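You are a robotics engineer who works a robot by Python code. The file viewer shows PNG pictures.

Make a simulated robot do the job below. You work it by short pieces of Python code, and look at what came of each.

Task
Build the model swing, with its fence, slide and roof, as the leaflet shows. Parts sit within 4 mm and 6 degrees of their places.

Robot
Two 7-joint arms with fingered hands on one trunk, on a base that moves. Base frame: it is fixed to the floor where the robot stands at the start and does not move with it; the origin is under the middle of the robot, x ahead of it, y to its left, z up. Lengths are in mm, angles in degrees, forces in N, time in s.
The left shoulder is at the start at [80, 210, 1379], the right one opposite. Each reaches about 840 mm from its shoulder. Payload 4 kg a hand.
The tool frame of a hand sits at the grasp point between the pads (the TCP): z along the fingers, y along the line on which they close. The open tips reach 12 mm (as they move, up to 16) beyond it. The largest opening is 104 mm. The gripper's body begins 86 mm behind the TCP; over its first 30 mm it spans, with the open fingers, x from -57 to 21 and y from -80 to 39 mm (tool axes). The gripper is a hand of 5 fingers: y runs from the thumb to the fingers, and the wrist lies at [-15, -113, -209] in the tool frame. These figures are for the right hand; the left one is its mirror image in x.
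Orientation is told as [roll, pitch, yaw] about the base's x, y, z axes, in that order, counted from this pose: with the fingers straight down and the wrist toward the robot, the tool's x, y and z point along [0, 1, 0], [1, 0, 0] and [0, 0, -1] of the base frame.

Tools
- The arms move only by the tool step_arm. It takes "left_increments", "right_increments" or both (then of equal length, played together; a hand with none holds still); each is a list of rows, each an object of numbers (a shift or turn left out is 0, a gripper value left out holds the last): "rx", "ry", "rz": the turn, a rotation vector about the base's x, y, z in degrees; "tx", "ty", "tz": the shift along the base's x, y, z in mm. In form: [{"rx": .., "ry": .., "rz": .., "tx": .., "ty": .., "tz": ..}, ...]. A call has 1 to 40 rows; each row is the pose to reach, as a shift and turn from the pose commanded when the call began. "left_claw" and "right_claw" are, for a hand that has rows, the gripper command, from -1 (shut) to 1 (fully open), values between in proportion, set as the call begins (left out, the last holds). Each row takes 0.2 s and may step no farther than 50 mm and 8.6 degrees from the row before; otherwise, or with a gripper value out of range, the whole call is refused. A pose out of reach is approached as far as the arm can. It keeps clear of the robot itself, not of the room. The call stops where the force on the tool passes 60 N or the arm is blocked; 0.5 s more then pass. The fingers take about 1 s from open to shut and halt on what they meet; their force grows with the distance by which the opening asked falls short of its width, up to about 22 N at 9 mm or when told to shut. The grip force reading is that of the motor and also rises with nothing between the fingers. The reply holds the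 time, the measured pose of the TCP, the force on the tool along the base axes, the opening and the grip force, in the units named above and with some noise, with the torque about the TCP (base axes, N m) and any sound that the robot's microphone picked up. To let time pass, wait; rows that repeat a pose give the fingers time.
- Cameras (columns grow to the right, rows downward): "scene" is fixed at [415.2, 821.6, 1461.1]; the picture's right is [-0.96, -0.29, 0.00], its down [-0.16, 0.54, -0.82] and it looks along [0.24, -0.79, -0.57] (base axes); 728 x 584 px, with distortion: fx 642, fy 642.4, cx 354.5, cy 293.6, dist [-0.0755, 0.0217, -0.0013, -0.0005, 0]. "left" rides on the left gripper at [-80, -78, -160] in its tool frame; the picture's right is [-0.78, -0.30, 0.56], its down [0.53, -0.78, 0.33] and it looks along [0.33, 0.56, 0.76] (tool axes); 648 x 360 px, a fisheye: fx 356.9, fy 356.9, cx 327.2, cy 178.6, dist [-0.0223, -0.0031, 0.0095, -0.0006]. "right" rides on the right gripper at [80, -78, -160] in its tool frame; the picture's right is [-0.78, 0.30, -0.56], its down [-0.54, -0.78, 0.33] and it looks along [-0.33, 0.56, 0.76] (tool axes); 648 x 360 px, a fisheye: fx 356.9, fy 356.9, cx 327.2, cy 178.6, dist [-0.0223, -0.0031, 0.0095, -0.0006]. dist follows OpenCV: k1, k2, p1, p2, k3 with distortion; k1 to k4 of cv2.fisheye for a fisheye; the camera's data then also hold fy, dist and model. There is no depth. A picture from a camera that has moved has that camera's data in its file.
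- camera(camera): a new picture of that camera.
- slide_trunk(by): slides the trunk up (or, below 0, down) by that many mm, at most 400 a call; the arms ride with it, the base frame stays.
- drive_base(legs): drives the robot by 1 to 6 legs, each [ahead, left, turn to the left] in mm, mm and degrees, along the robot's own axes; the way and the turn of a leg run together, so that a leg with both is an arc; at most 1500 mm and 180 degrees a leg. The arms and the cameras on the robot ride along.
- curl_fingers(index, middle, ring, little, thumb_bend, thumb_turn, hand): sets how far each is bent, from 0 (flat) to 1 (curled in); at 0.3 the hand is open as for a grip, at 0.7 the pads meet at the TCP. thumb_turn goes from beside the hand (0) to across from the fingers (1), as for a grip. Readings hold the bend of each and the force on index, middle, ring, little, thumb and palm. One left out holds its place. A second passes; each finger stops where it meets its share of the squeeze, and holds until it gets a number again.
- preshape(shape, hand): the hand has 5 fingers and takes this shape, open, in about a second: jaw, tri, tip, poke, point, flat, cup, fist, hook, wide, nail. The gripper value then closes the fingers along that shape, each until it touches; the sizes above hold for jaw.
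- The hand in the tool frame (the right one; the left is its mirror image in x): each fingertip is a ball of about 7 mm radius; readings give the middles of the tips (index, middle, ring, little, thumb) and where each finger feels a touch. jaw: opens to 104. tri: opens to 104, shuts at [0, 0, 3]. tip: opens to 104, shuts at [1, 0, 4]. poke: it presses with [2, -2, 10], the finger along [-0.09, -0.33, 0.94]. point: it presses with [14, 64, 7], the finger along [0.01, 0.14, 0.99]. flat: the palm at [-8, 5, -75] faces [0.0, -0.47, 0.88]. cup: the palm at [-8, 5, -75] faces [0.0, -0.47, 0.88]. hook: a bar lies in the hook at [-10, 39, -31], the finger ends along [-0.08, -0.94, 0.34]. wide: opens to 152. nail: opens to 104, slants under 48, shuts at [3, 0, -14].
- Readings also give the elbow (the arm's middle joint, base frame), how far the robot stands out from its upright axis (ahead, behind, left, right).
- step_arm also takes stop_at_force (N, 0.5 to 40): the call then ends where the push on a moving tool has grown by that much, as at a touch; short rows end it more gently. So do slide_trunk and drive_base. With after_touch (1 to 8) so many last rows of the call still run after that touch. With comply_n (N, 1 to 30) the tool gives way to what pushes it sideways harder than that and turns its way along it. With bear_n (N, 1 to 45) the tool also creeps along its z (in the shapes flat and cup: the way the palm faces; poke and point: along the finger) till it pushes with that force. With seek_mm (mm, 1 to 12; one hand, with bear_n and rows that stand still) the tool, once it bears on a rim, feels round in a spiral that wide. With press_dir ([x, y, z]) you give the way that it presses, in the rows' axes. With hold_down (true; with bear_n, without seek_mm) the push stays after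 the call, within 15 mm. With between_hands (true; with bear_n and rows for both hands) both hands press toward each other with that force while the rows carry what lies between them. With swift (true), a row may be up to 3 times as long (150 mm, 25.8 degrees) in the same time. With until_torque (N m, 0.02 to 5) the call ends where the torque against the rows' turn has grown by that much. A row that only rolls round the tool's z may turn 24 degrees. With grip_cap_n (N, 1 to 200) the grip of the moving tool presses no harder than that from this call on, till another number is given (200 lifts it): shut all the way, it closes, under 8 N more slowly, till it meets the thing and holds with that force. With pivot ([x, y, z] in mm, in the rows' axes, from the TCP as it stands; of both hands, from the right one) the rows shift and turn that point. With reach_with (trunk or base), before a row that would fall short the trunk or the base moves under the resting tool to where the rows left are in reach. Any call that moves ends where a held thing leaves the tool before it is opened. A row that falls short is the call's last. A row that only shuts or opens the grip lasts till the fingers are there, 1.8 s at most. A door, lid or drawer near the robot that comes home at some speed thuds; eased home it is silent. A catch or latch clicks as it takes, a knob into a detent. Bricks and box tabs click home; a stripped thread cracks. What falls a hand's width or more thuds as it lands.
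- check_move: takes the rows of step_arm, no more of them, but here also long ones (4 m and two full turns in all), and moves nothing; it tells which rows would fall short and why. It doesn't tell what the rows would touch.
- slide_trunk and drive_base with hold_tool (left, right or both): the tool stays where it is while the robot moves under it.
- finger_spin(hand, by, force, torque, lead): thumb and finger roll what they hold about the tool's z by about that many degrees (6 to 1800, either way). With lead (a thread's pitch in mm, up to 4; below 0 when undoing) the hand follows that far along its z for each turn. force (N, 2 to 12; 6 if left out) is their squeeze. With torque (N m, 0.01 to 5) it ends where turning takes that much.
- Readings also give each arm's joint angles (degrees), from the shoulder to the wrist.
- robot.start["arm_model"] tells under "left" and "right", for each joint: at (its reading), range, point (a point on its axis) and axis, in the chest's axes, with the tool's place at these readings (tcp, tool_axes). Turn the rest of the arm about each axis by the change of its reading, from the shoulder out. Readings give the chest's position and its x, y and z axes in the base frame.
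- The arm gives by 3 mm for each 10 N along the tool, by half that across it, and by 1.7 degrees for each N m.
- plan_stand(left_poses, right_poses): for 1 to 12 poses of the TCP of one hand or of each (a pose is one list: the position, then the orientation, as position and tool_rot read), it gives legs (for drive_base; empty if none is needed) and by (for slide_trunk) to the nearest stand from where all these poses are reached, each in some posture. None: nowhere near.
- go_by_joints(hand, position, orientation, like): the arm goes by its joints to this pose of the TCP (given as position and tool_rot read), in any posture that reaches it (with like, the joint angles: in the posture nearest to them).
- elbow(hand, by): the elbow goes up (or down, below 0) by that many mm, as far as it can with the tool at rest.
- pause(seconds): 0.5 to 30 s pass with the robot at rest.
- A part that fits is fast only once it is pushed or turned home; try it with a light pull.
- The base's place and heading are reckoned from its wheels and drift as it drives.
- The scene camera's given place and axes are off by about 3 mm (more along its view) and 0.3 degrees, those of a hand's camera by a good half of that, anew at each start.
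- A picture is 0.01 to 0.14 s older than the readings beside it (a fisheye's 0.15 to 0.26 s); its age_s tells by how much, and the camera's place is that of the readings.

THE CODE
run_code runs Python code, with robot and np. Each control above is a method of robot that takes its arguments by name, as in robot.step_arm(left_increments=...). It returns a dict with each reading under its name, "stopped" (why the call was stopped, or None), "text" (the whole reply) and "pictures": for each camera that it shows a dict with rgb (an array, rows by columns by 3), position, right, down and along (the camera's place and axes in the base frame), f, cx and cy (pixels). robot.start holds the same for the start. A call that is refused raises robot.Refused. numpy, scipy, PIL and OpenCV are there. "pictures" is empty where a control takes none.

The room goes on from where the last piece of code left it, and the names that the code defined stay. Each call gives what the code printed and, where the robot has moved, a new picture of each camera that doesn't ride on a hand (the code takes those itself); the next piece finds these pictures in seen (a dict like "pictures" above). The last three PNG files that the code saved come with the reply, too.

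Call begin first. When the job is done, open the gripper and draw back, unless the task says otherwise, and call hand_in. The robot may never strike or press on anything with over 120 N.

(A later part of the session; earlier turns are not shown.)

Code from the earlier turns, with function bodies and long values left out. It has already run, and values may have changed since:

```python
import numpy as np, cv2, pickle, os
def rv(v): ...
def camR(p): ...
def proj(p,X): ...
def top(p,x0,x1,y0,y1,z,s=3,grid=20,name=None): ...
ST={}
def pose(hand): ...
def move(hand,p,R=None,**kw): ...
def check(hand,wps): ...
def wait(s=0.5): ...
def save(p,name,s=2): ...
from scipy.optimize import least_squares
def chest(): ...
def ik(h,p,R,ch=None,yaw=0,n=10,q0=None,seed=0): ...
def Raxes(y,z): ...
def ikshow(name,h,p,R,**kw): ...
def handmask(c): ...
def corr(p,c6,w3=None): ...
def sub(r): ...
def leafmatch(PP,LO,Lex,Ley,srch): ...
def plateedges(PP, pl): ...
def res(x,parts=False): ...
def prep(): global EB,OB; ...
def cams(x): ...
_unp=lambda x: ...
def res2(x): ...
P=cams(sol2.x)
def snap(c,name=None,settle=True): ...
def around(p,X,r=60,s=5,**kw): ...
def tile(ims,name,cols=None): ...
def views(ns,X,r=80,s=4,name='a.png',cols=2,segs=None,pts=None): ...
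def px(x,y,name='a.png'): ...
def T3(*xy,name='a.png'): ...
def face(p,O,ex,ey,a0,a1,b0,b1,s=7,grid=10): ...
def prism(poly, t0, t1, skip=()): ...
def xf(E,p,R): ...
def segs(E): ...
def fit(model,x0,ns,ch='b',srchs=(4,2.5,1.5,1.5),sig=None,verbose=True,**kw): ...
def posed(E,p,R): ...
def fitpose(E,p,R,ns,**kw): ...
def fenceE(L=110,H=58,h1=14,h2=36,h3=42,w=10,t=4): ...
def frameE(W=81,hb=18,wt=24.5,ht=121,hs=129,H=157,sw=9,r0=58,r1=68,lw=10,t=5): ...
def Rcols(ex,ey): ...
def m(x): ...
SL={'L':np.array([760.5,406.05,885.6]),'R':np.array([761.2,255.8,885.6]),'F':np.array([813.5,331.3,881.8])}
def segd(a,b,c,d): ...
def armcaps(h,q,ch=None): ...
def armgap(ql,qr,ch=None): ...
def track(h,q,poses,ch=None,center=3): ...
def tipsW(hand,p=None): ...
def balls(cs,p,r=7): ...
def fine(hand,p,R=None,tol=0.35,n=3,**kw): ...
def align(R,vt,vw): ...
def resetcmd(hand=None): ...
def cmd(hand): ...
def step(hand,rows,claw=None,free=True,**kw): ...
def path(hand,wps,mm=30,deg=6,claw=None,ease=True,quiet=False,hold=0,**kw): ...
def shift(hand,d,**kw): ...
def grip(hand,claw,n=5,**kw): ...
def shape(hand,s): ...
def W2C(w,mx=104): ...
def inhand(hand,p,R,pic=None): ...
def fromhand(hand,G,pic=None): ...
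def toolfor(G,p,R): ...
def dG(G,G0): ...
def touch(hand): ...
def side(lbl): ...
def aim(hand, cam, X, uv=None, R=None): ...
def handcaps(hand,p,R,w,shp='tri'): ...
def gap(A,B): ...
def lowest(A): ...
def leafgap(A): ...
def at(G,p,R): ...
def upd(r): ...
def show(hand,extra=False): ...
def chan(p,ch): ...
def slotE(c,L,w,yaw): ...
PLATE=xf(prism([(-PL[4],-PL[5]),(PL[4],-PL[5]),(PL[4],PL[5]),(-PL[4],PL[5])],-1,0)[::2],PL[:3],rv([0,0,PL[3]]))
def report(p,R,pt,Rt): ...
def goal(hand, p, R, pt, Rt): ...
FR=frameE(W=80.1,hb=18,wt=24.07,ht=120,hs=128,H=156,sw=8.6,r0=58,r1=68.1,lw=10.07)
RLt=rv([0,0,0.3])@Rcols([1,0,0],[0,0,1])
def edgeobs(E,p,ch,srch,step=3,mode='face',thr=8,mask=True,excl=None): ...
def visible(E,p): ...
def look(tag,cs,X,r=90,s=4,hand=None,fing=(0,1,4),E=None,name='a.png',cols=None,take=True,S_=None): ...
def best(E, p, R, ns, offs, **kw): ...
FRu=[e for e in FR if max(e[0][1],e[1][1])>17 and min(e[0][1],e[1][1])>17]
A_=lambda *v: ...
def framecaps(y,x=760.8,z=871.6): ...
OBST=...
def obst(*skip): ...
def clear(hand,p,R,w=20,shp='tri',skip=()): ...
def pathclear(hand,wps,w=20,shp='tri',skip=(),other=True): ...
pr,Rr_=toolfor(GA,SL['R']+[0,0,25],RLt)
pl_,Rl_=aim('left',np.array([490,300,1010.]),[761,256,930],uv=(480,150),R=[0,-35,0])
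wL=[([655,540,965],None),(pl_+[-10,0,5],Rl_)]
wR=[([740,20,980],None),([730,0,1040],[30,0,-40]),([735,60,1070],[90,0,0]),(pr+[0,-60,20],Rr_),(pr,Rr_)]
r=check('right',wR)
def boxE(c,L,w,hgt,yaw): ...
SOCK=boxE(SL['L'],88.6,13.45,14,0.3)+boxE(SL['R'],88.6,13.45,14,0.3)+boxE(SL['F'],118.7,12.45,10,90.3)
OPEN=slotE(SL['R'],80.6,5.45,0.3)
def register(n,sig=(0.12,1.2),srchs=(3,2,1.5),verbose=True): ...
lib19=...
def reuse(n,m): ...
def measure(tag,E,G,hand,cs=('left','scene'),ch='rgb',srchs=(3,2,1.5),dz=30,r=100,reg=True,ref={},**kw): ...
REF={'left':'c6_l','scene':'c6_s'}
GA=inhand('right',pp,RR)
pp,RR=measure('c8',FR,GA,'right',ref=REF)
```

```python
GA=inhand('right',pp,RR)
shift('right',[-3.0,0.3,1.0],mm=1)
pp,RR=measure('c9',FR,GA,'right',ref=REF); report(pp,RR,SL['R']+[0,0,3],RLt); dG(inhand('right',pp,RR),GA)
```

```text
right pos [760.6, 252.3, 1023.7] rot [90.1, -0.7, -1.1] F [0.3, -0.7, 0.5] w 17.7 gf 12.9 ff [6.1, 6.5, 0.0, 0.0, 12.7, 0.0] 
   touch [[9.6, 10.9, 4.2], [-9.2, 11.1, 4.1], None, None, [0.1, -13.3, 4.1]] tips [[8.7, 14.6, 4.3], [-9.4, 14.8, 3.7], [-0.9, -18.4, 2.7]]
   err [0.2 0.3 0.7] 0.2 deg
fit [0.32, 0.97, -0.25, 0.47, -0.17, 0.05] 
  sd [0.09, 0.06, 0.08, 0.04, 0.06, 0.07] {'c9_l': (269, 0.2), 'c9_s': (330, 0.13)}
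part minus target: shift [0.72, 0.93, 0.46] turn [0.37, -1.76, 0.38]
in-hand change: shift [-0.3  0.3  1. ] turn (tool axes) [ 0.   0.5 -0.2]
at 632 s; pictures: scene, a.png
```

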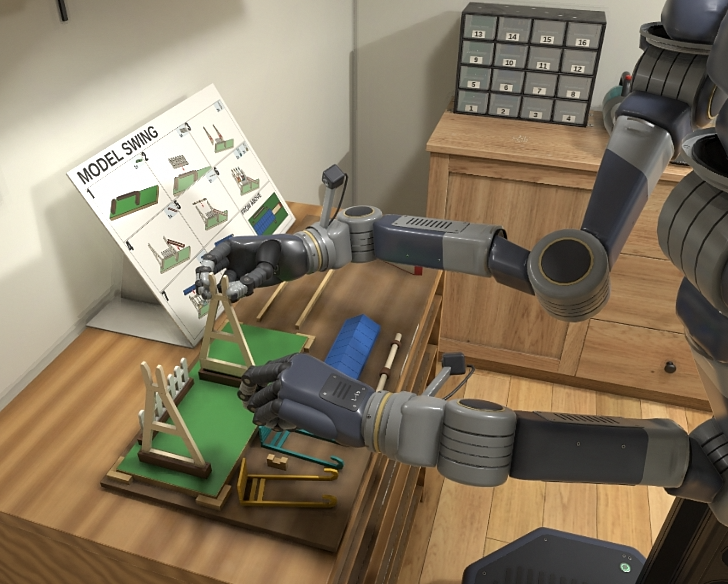

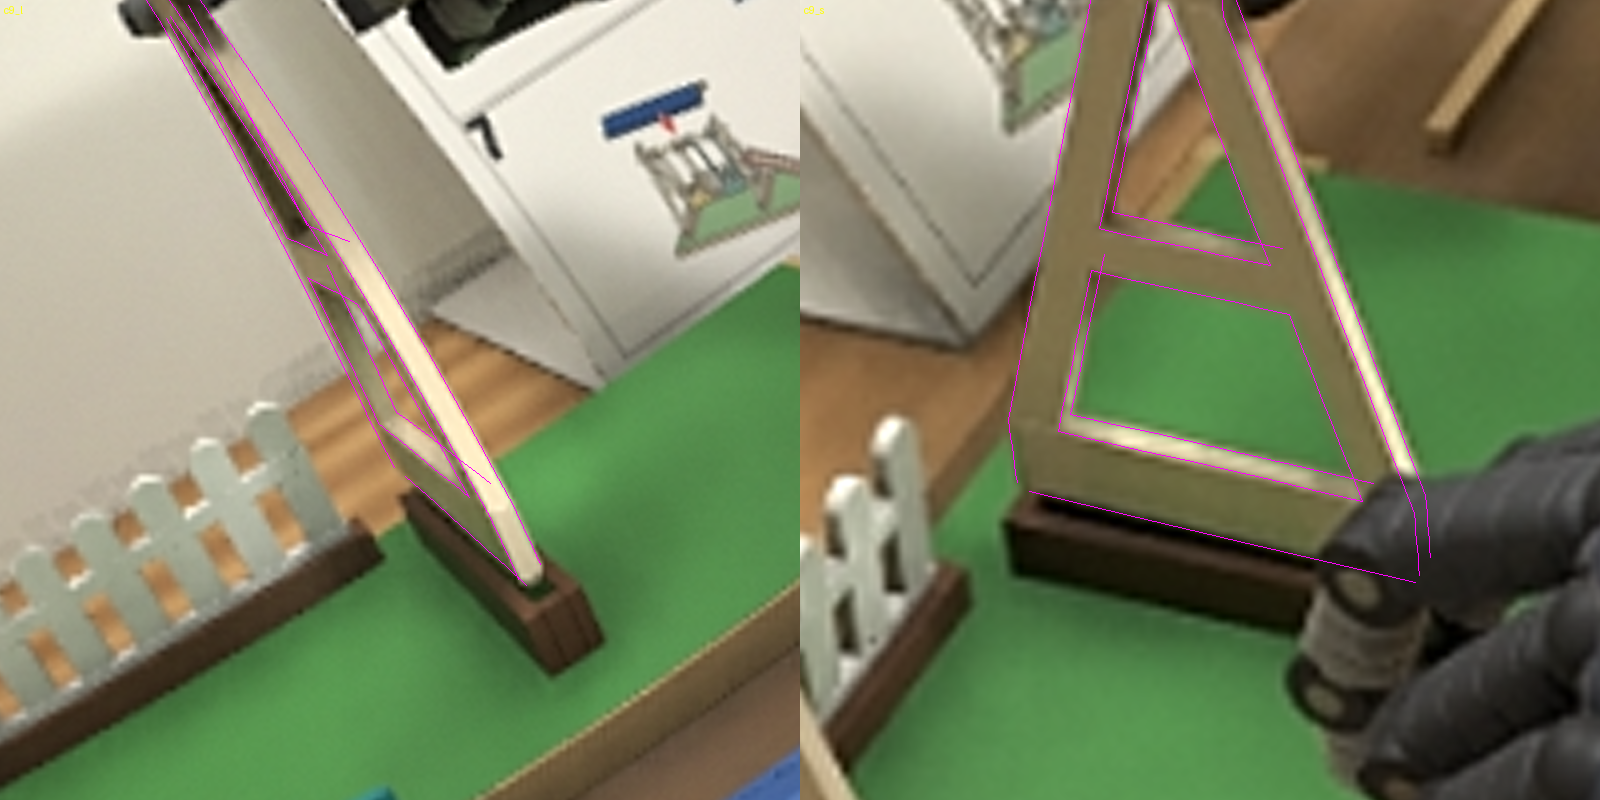

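```python
GA=inhand('right',pp,RR); p0,Rc_=cmd('right')
r=path('right',[(p0+[-0.6,-0.6,-1.5],Rc_),(p0+[-0.6,-0.6,-8],Rc_)],mm=1.0,ease=False,stop_at_force=3)
if not r['stopped']: path('right',[(p0+[3,0,-11],Rc_),(p0+[3.2,0,-19.5],Rc_)],mm=1.2,ease=False,stop_at_force=3)
pp,RR=measure('c10',FRu,(SL['R']+[0,0,pose('right')[0][2]-p0[2]+3],RLt),None,ref=REF); report(pp,RR,SL['R']+[0,0,-14],RLt); print(ST['right_mean force'])
```

```text
>> stopped in row 7 (right hand): the force on the tool changed by as much as was asked; the commanded pose now lies on the row's line, as far along as the tool got
right pos [760.1, 252.9, 1020.2] rot [90.2, -0.7, -1.1] F [0.3, 0.6, 0.1] w 18.5 gf 13.1 ff [7.0, 6.2, 0.1, 0.0, 12.5, 0.1] STOPPED
   touch [[8.6, 10.8, 4.2], [-8.9, 10.9, 3.7], None, None, [0.7, -13.0, 3.9]] tips [[8.7, 14.6, 4.3], [-9.4, 14.8, 3.7], [1.5, -18.4, 3.0]]
   err [0.2 1.4 5.1] 0.2 deg
fit [-2.16, 1.95, 1.14, 0.94, -0.95, -0.22] 
  sd [0.1, 0.07, 0.08, 0.05, 0.07, 0.08] {'c10_l': (224, 0.21), 'c10_s': (308, 0.13)}
part minus target: shift [-2.16, 1.95, 15.19] turn [0.94, -0.95, -0.22]
[1.09, 0.02, 1.53]
at 635 s; pictures: scene, a.png
```

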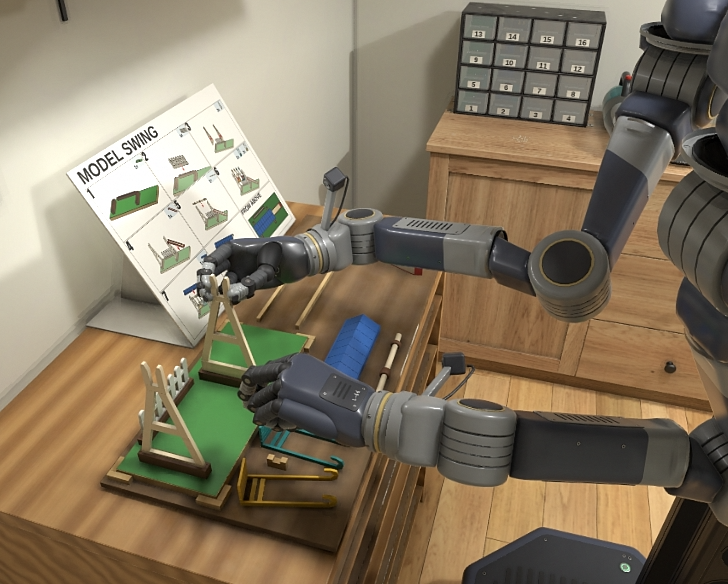

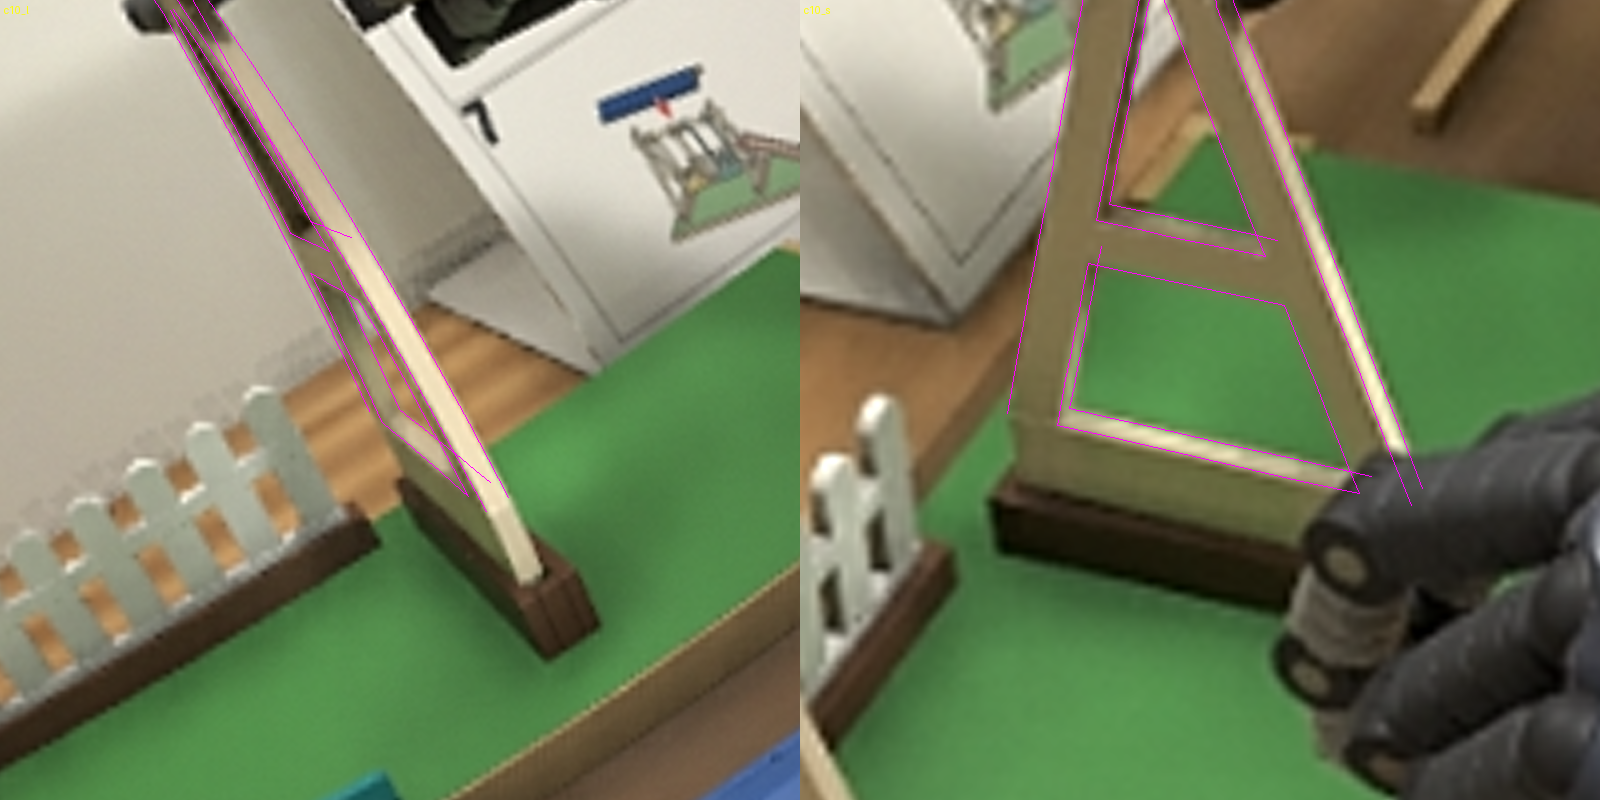

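```python
GA=inhand('right',pp,RR)
shift('right',[2.0,-1.6,1.0],mm=1,hold=1)
pp,RR=measure('c11',FR,GA,'right',ref=REF); report(pp,RR,SL['R']+[0,0,0],RLt); print(ST['right_mean force'])
```

```text
right pos [760.0, 249.5, 1021.3] rot [90.1, -0.7, -1.1] F [0.2, -0.7, 0.1] w 18.5 gf 12.8 ff [6.4, 6.3, 0.0, 0.1, 12.8, 0.1] 
   touch [[9.4, 9.2, 4.2], [-8.2, 10.3, 4.1], None, None, [0.9, -13.1, 3.3]] tips [[9.6, 14.3, 3.7], [-7.7, 15.2, 3.2], [1.4, -18.8, 3.1]]
   err [-2.1 -1.8  0.1] 0.1 deg
fit [2.42, 0.51, -1.03, 0.19, -0.18, 0.14] 
  sd [0.09, 0.06, 0.08, 0.04, 0.06, 0.07] {'c11_l': (277, 0.22), 'c11_s': (333, 0.14)}
part minus target: shift [-0.34, 0.07, 1.77] turn [1.13, -1.13, -0.08]
[-0.13, -0.61, -0.27]
at 637 s; pictures: scene, a.png
```

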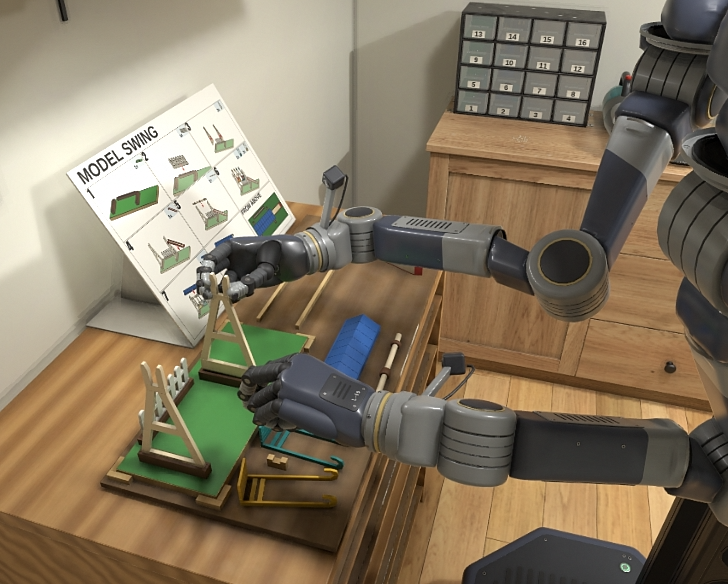

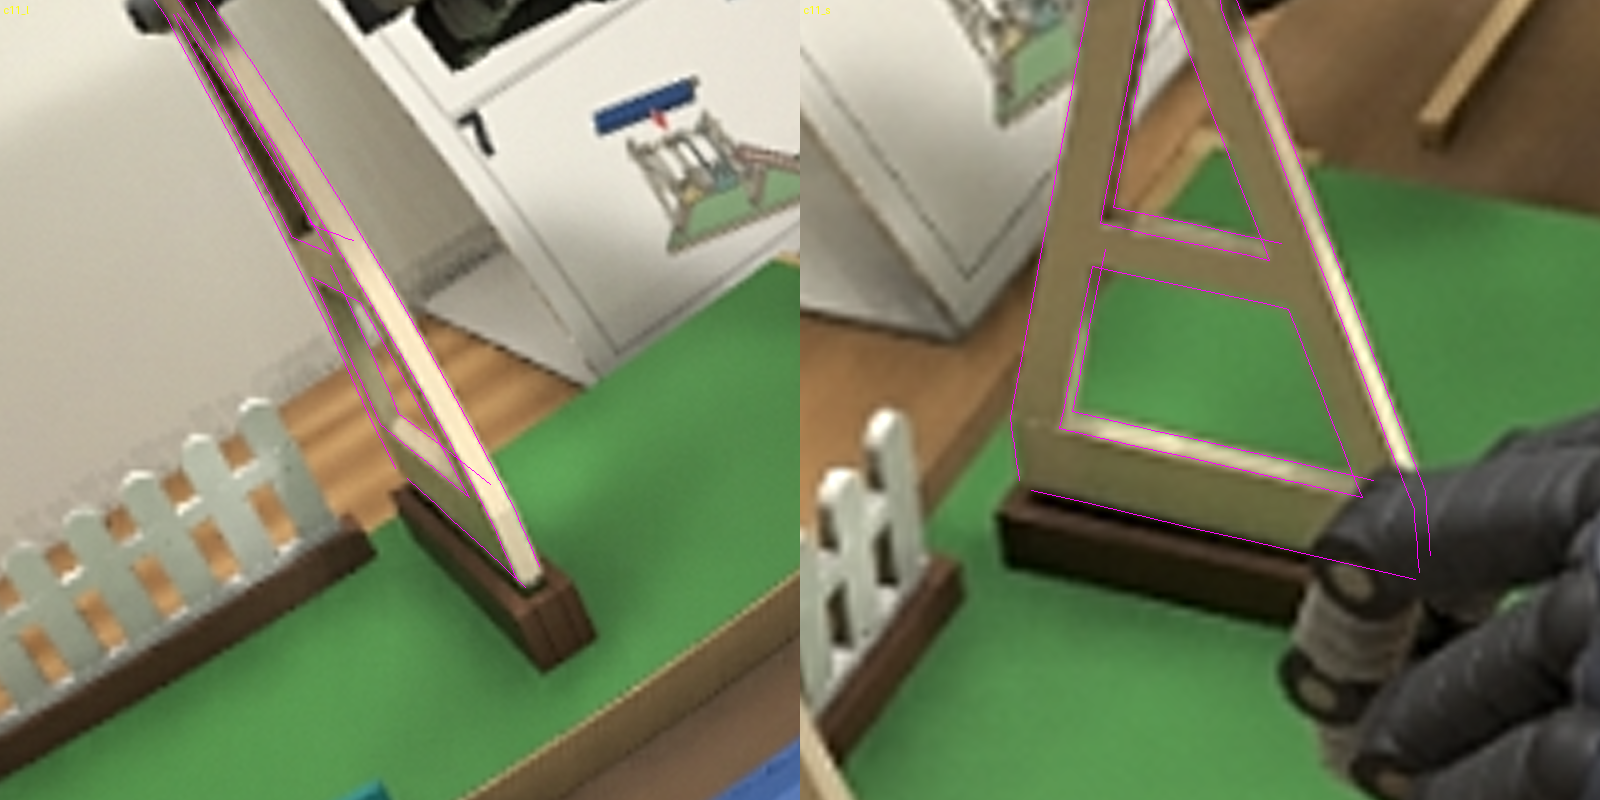

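```python
GA=inhand('right',pp,RR); p0,Rc_=cmd('right'); m0=pose('right')[0]; print(p0,m0)
r=path('right',[(p0+[-0.3,-0.3,-7],Rc_)],mm=1.4,ease=False,stop_at_force=3)
if not r['stopped']: path('right',[(p0+[1.8,1.8,-10],Rc_),(p0+[2,2,-18],Rc_)],mm=1.2,ease=False,stop_at_force=3)
pp,RR=measure('c12',FRu,(SL['R']+[0,0,pose('right')[0][2]-m0[2]+1.8],RLt),None,ref=REF); report(pp,RR,SL['R']+[0,0,-14],RLt); print(ST['right_mean force'])
```

```text
[ 761.   250.4 1021.3] [ 760.   249.6 1021.3]
right pos [759.9, 249.2, 1012.7] rot [90.1, -0.6, -1.1] F [0.6, -0.5, -0.4] w 18.5 gf 13.1 ff [6.4, 6.3, 0.0, 0.0, 12.7, 0.0] 
   touch [[8.2, 9.4, 3.7], [-8.3, 11.0, 4.6], None, None, [1.0, -12.2, 3.0]] tips [[9.6, 14.3, 3.7], [-7.7, 15.2, 3.2], [1.4, -18.8, 3.1]]
   err [-0.8 -0.9 -1.6] 0.1 deg
   >> stopped in row 11 (right hand): the force on the tool changed by as much as was asked; the commanded pose now lies on the row's line, as far along as the tool got
right pos [763.5, 252.0, 1006.1] rot [90.2, -0.7, -1.1] F [-0.1, 0.1, 0.5] w 18.3 gf 12.6 ff [6.5, 5.7, 0.1, 0.1, 12.8, 0.0] STOPPED
   touch [[9.7, 9.9, 3.4], [-8.5, 10.0, 3.9], None, None, [0.9, -14.0, 3.0]] tips [[9.6, 14.3, 3.7], [-7.7, 15.2, 3.2], [1.4, -18.8, 3.1]]
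   err [ 0.5 -0.4  2.8] 0.1 deg
fit [-0.28, 0.23, 0.01, -0.1, -0.03, -0.27] 
  sd [0.11, 0.07, 0.09, 0.05, 0.07, 0.08] {'c12_l': (201, 0.19), 'c12_s': (300, 0.13)}
part minus target: shift [-0.28, 0.23, 0.61] turn [-0.1, -0.03, -0.27]
[-0.31, -0.11, 1.45]
at 642 s; pictures: scene, a.png
```

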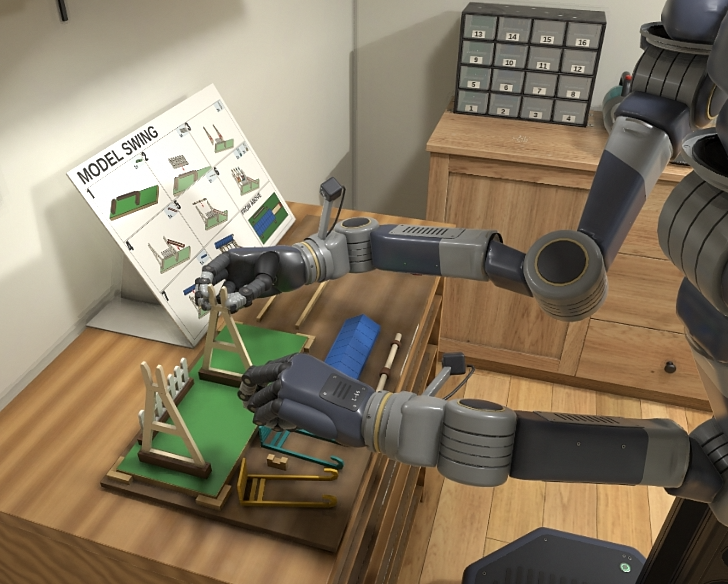

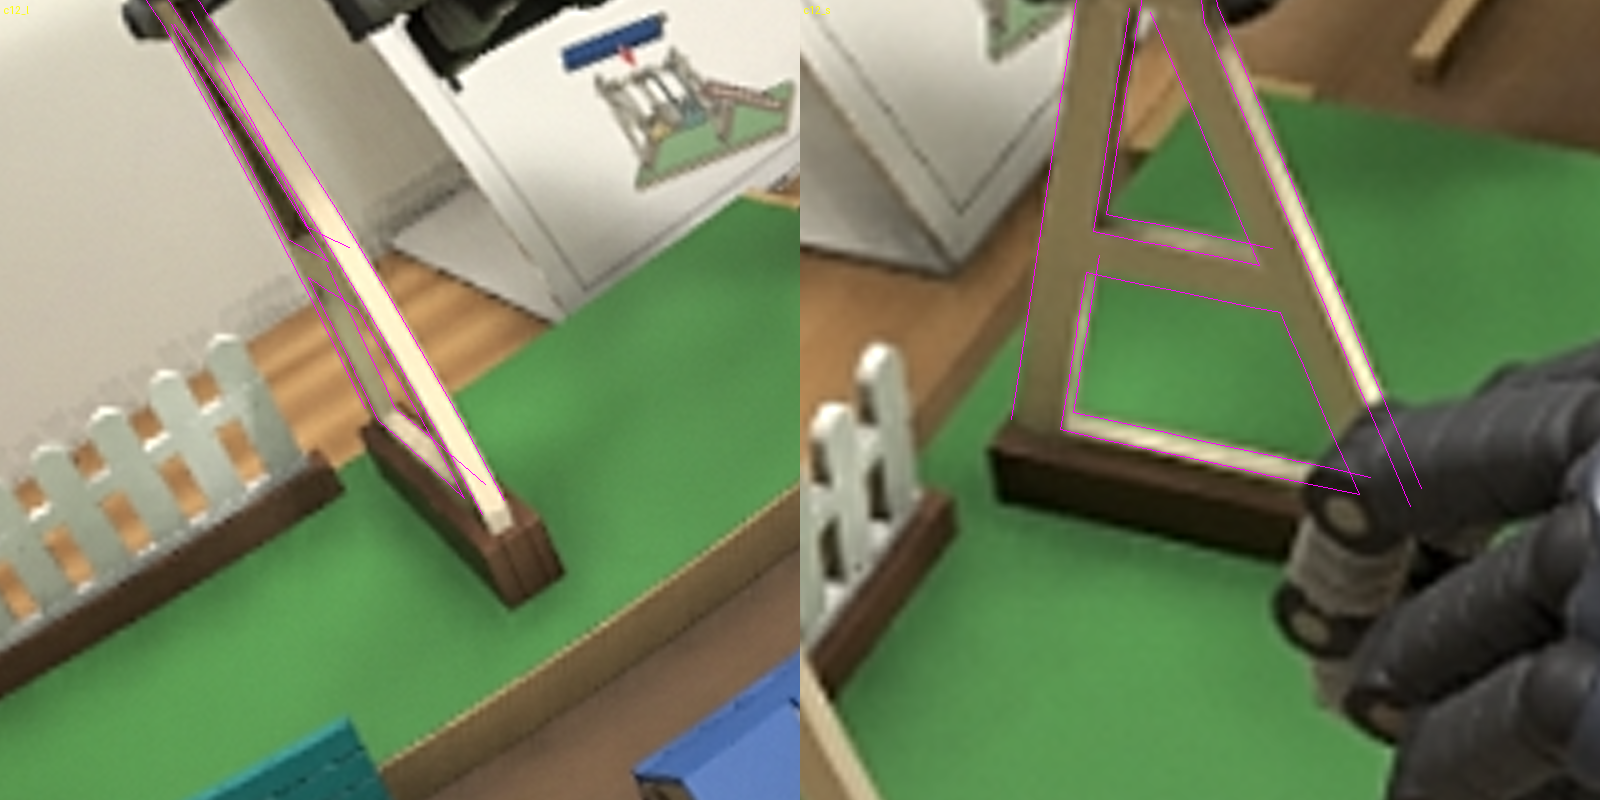

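```python
grip('right',W2C(45),n=5)
shift('right',[0,-35,0],mm=6,quiet=True)
OBST['frameR']=framecaps(255.8)
move('right',[735,80,1030],None,quiet=True)
pp,RR=measure('c13',FRu,(SL['R']+[0,0,-14],RLt),None,ref=REF); report(pp,RR,SL['R']+[0,0,-14],RLt)
path('right',[([700,-120,990],[20,0,0]),([690,-215,925],[0,0,0])],quiet=True); show('right',True)
snap('right','d1')
move('right',[640,-215,925],[0,0,0],quiet=True); snap('right','d2')
move('right',[700,-110,935],[0,0,25],quiet=True); snap('right','d3')
tile([top(P[n],560,730,-170,-70,888,s=7,grid=10) for n in ['d1','d2']],'b.png')
save(P['d3'],'c.png')
```

```text
right pos [763.7, 252.0, 1005.9] rot [90.2, -0.7, -1.1] F [-0.4, 0.5, 0.1] w 44.3 gf 0.0 ff [0.1, 0.0, 0.1, 0.1, 0.0, 0.0] 
fit [-0.57, 0.53, 0.94, -0.31, -0.2, -0.05] 
  sd [0.12, 0.07, 0.09, 0.04, 0.07, 0.08] {'c13_l': (215, 0.21), 'c13_s': (293, 0.14)}
part minus target: shift [-0.57, 0.53, 0.94] turn [-0.31, -0.2, -0.05]
right pos [690.5, -214.4, 924.6] rot [-0.2, -0.1, 0.2] F [-1.5, -0.2, -0.3] w 44.3 gf 0.0 ff [0.0, 0.1, 0.0, 0.0, 0.1, 0.1] 
   q [-7.1, 32.5, 40.7, 98.0, -0.4, -91.7, -35.0] elbow [397.6, -58.1, 963.1] chest [172.0, 118.4, 1222.9]
at 659 s; pictures: scene, a.png, b.png, c.png
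```

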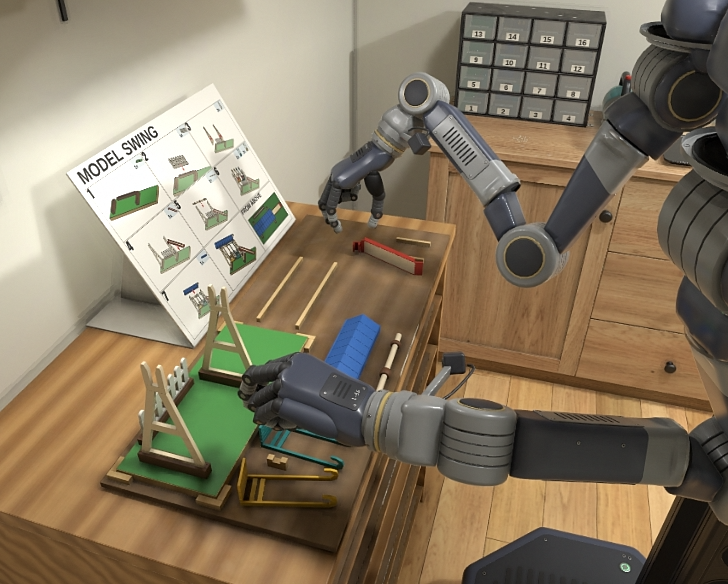

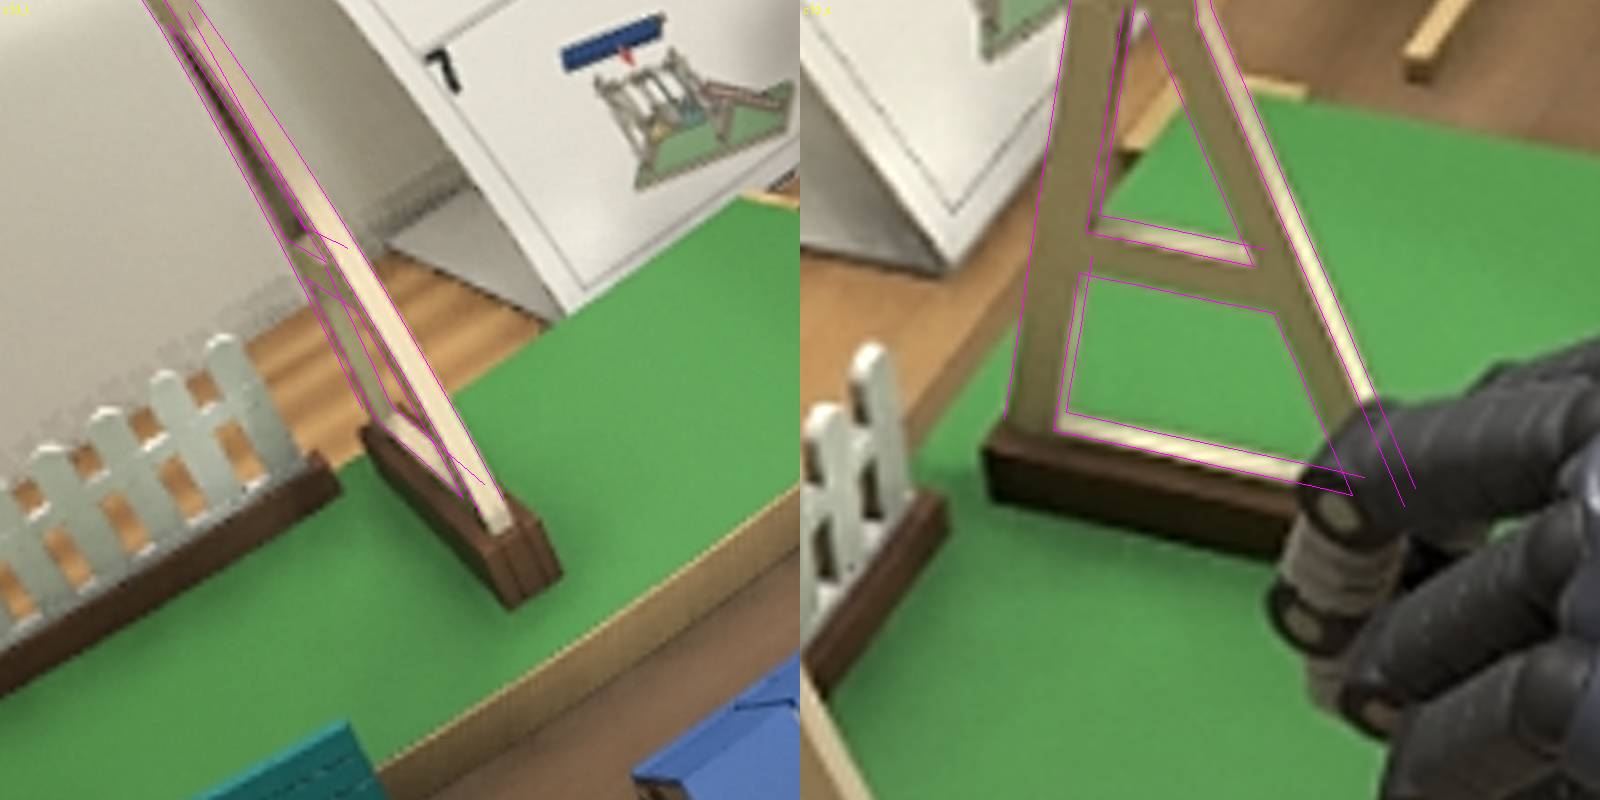

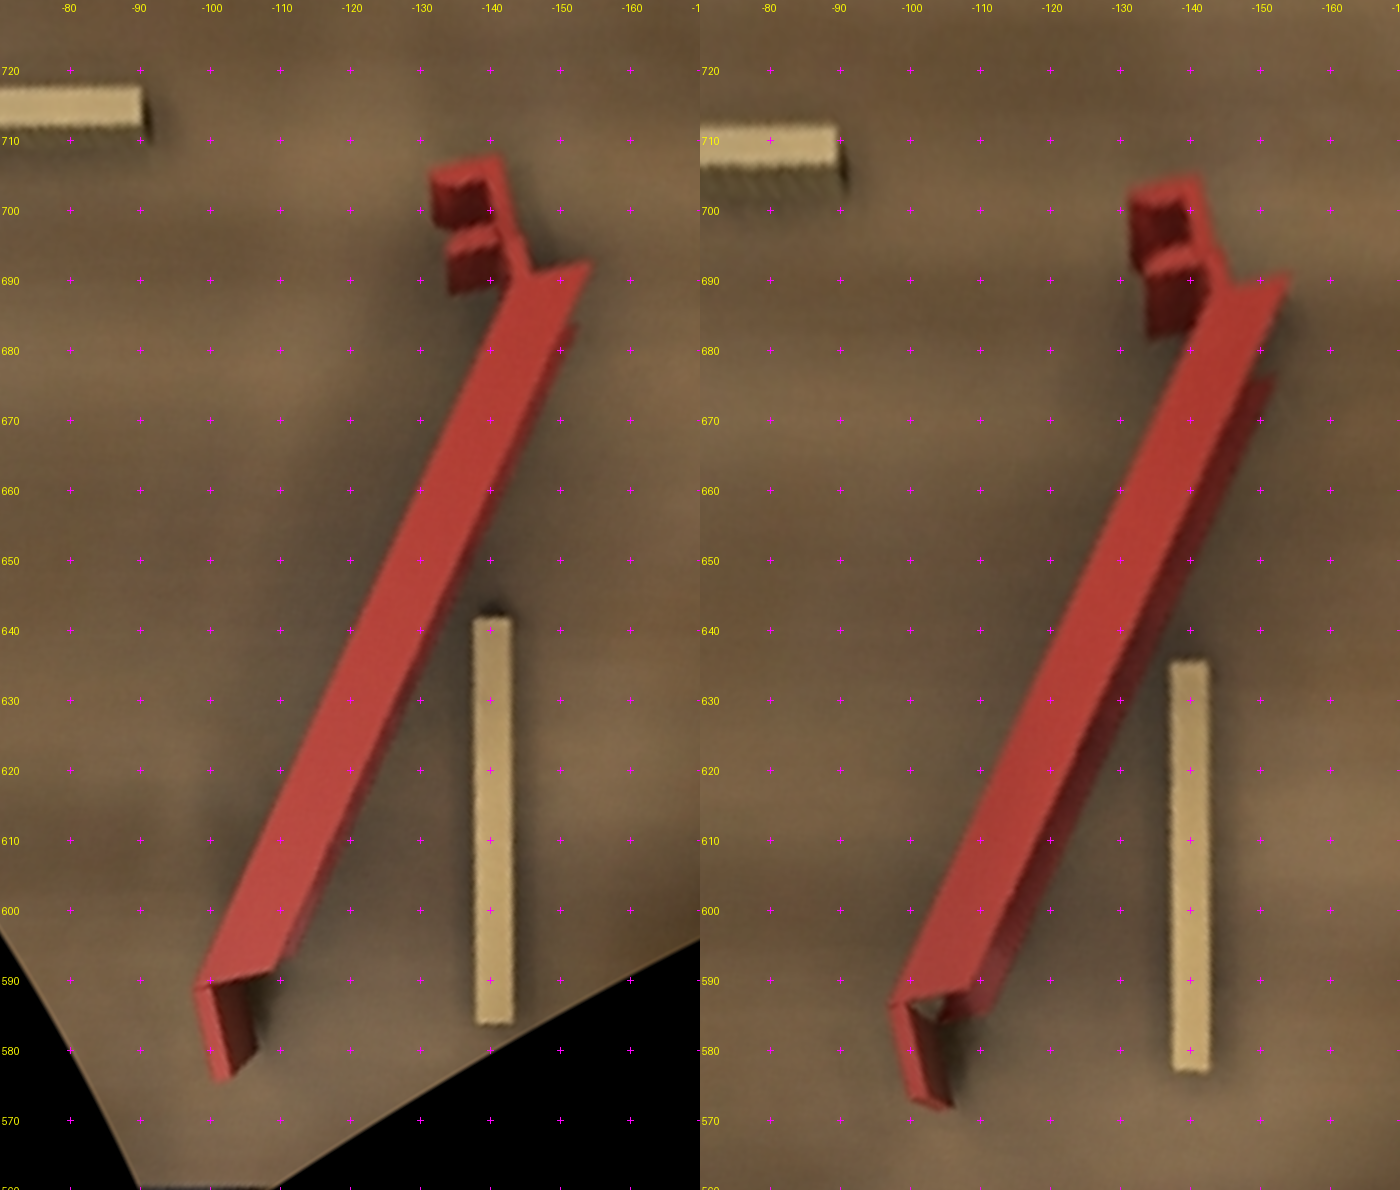

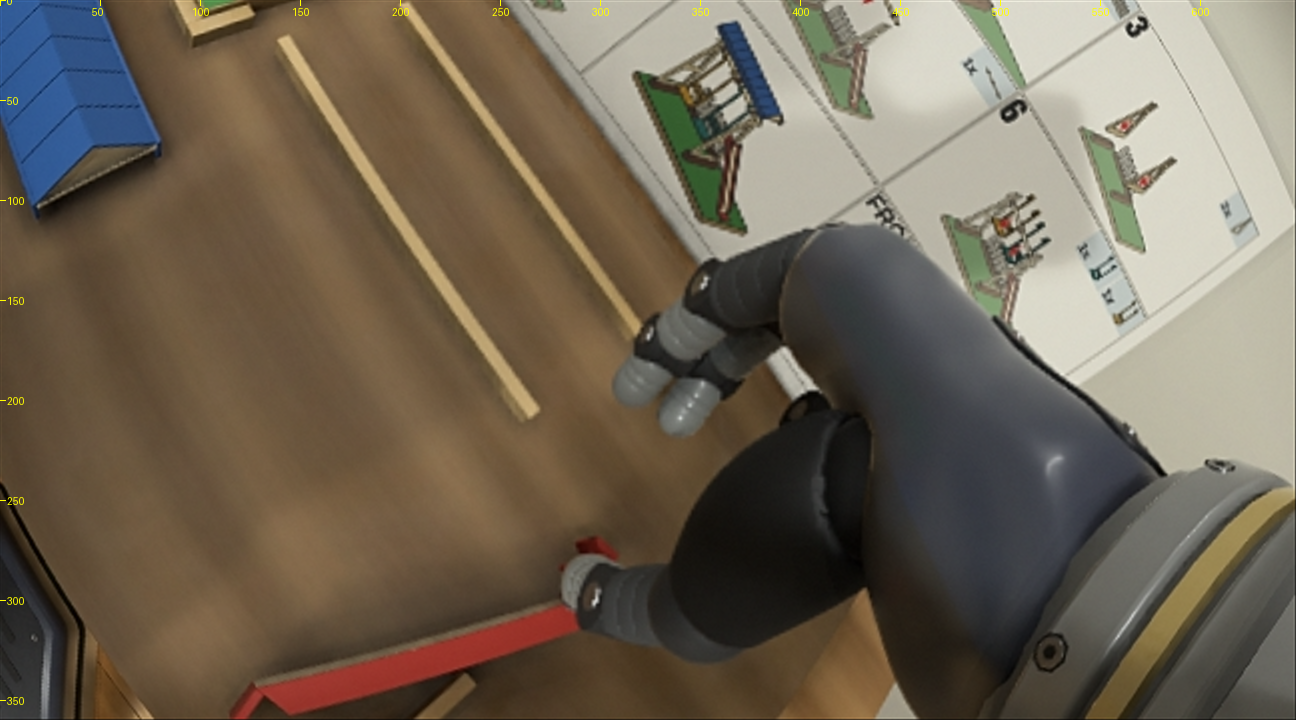

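```python
lib20=r'''
def slideE(W=26,a1=-13,a2=-101,hr=11.5,fl=14,tf=2.5,hw=16,sl=3.6,lt=2.8,ld=8,Hh=68,pw=None):
    E=[]; rail=[(a2,-Hh),(a1,0),(a1,hr),(a2,-Hh+hr)]
    E+=prism(rail,-W/2,W/2)
    E+=[e for e in prism(rail,-W/2+2,W/2-2) if abs(e[3][1])>0.3 and e[3][1]>0 and False]
    E+=prism([(a2-fl,-Hh),(a2,-Hh),(a2,-Hh+tf),(a2-fl,-Hh+tf)],-W/2,W/2,skip=(1,))
    E+=prism([(a1,0),(-sl-lt,0),(-sl-lt,-ld),(-sl,-ld+2),(-sl,0),(sl,0),(sl,-ld+2),(sl+lt,-ld),(sl+lt,tf),(a1,tf)],-hw/2,hw/2,skip=(9,))
    V=lambda a,u,w,n,m:(np.array([a,u,-w/2.]),np.array([a,u,w/2.]),np.array(n,float),np.array(m,float))
    E+=[V(a2-fl,-Hh,W,(-1,0,0),(0,-1,0)),V(a2-fl,-Hh+tf,W,(-1,0,0),(0,1,0)),V(a2,-Hh,W,(0.6,-0.8,0),(0,-1,0)),V(sl+lt,tf,hw,(1,0,0),(0,1,0)),V(sl+lt,-ld,hw,(1,0,0),(-0.6,-0.8,0)),V(-sl-lt,-ld,hw,(-1,0,0),(0.6,-0.8,0))]
    return E
'''
open('lib20.py','w').write(lib20); exec(lib20)
RS=Rcols([0.974,0.226,0],[0.226,-0.974,0]); pS=np.array([703.5,-140.4,873.])
nsS=['s2','s3','s4','s1','scene0','b6_l','b4_l']
m=lambda x: xf(slideE(W=x[4],a1=x[5],a2=x[6],hr=x[7],fl=x[8],hw=x[9],Hh=x[10]),pS+x[:3],rv([0,0,x[3]])@RS)
x=fit(m,[0,0,0,0,26,-13,-101,11.5,14,16,68],['s2','s3','s4','scene0'],ch='rgb',srchs=(4,3,2,1.5),step=2)
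xS=x
views(['s2','s3','s4','scene0'],[685,-138,873],45,9,segs=segs(m(x)))
views(['s3','s4','d1','scene0'],[600,-105,873],45,9,segs=segs(m(x)),name='b.png')
```

```text
fit [0.43, 0.97, 0.93, -0.69, 23.46, -13.57, -104.08, 12.08, 13.63, 15.44, 67.31] 
  sd [0.06, 0.06, 0.07, 0.32, 0.16, 0.11, 0.34, 0.06, 0.2, 0.31, 0.6] {'s2': (109, 0.22), 's3': (209, 0.14), 's4': (198, 0.17), 'scene0': (246, 0.33)}
at 659 s; pictures: a.png, b.png
```

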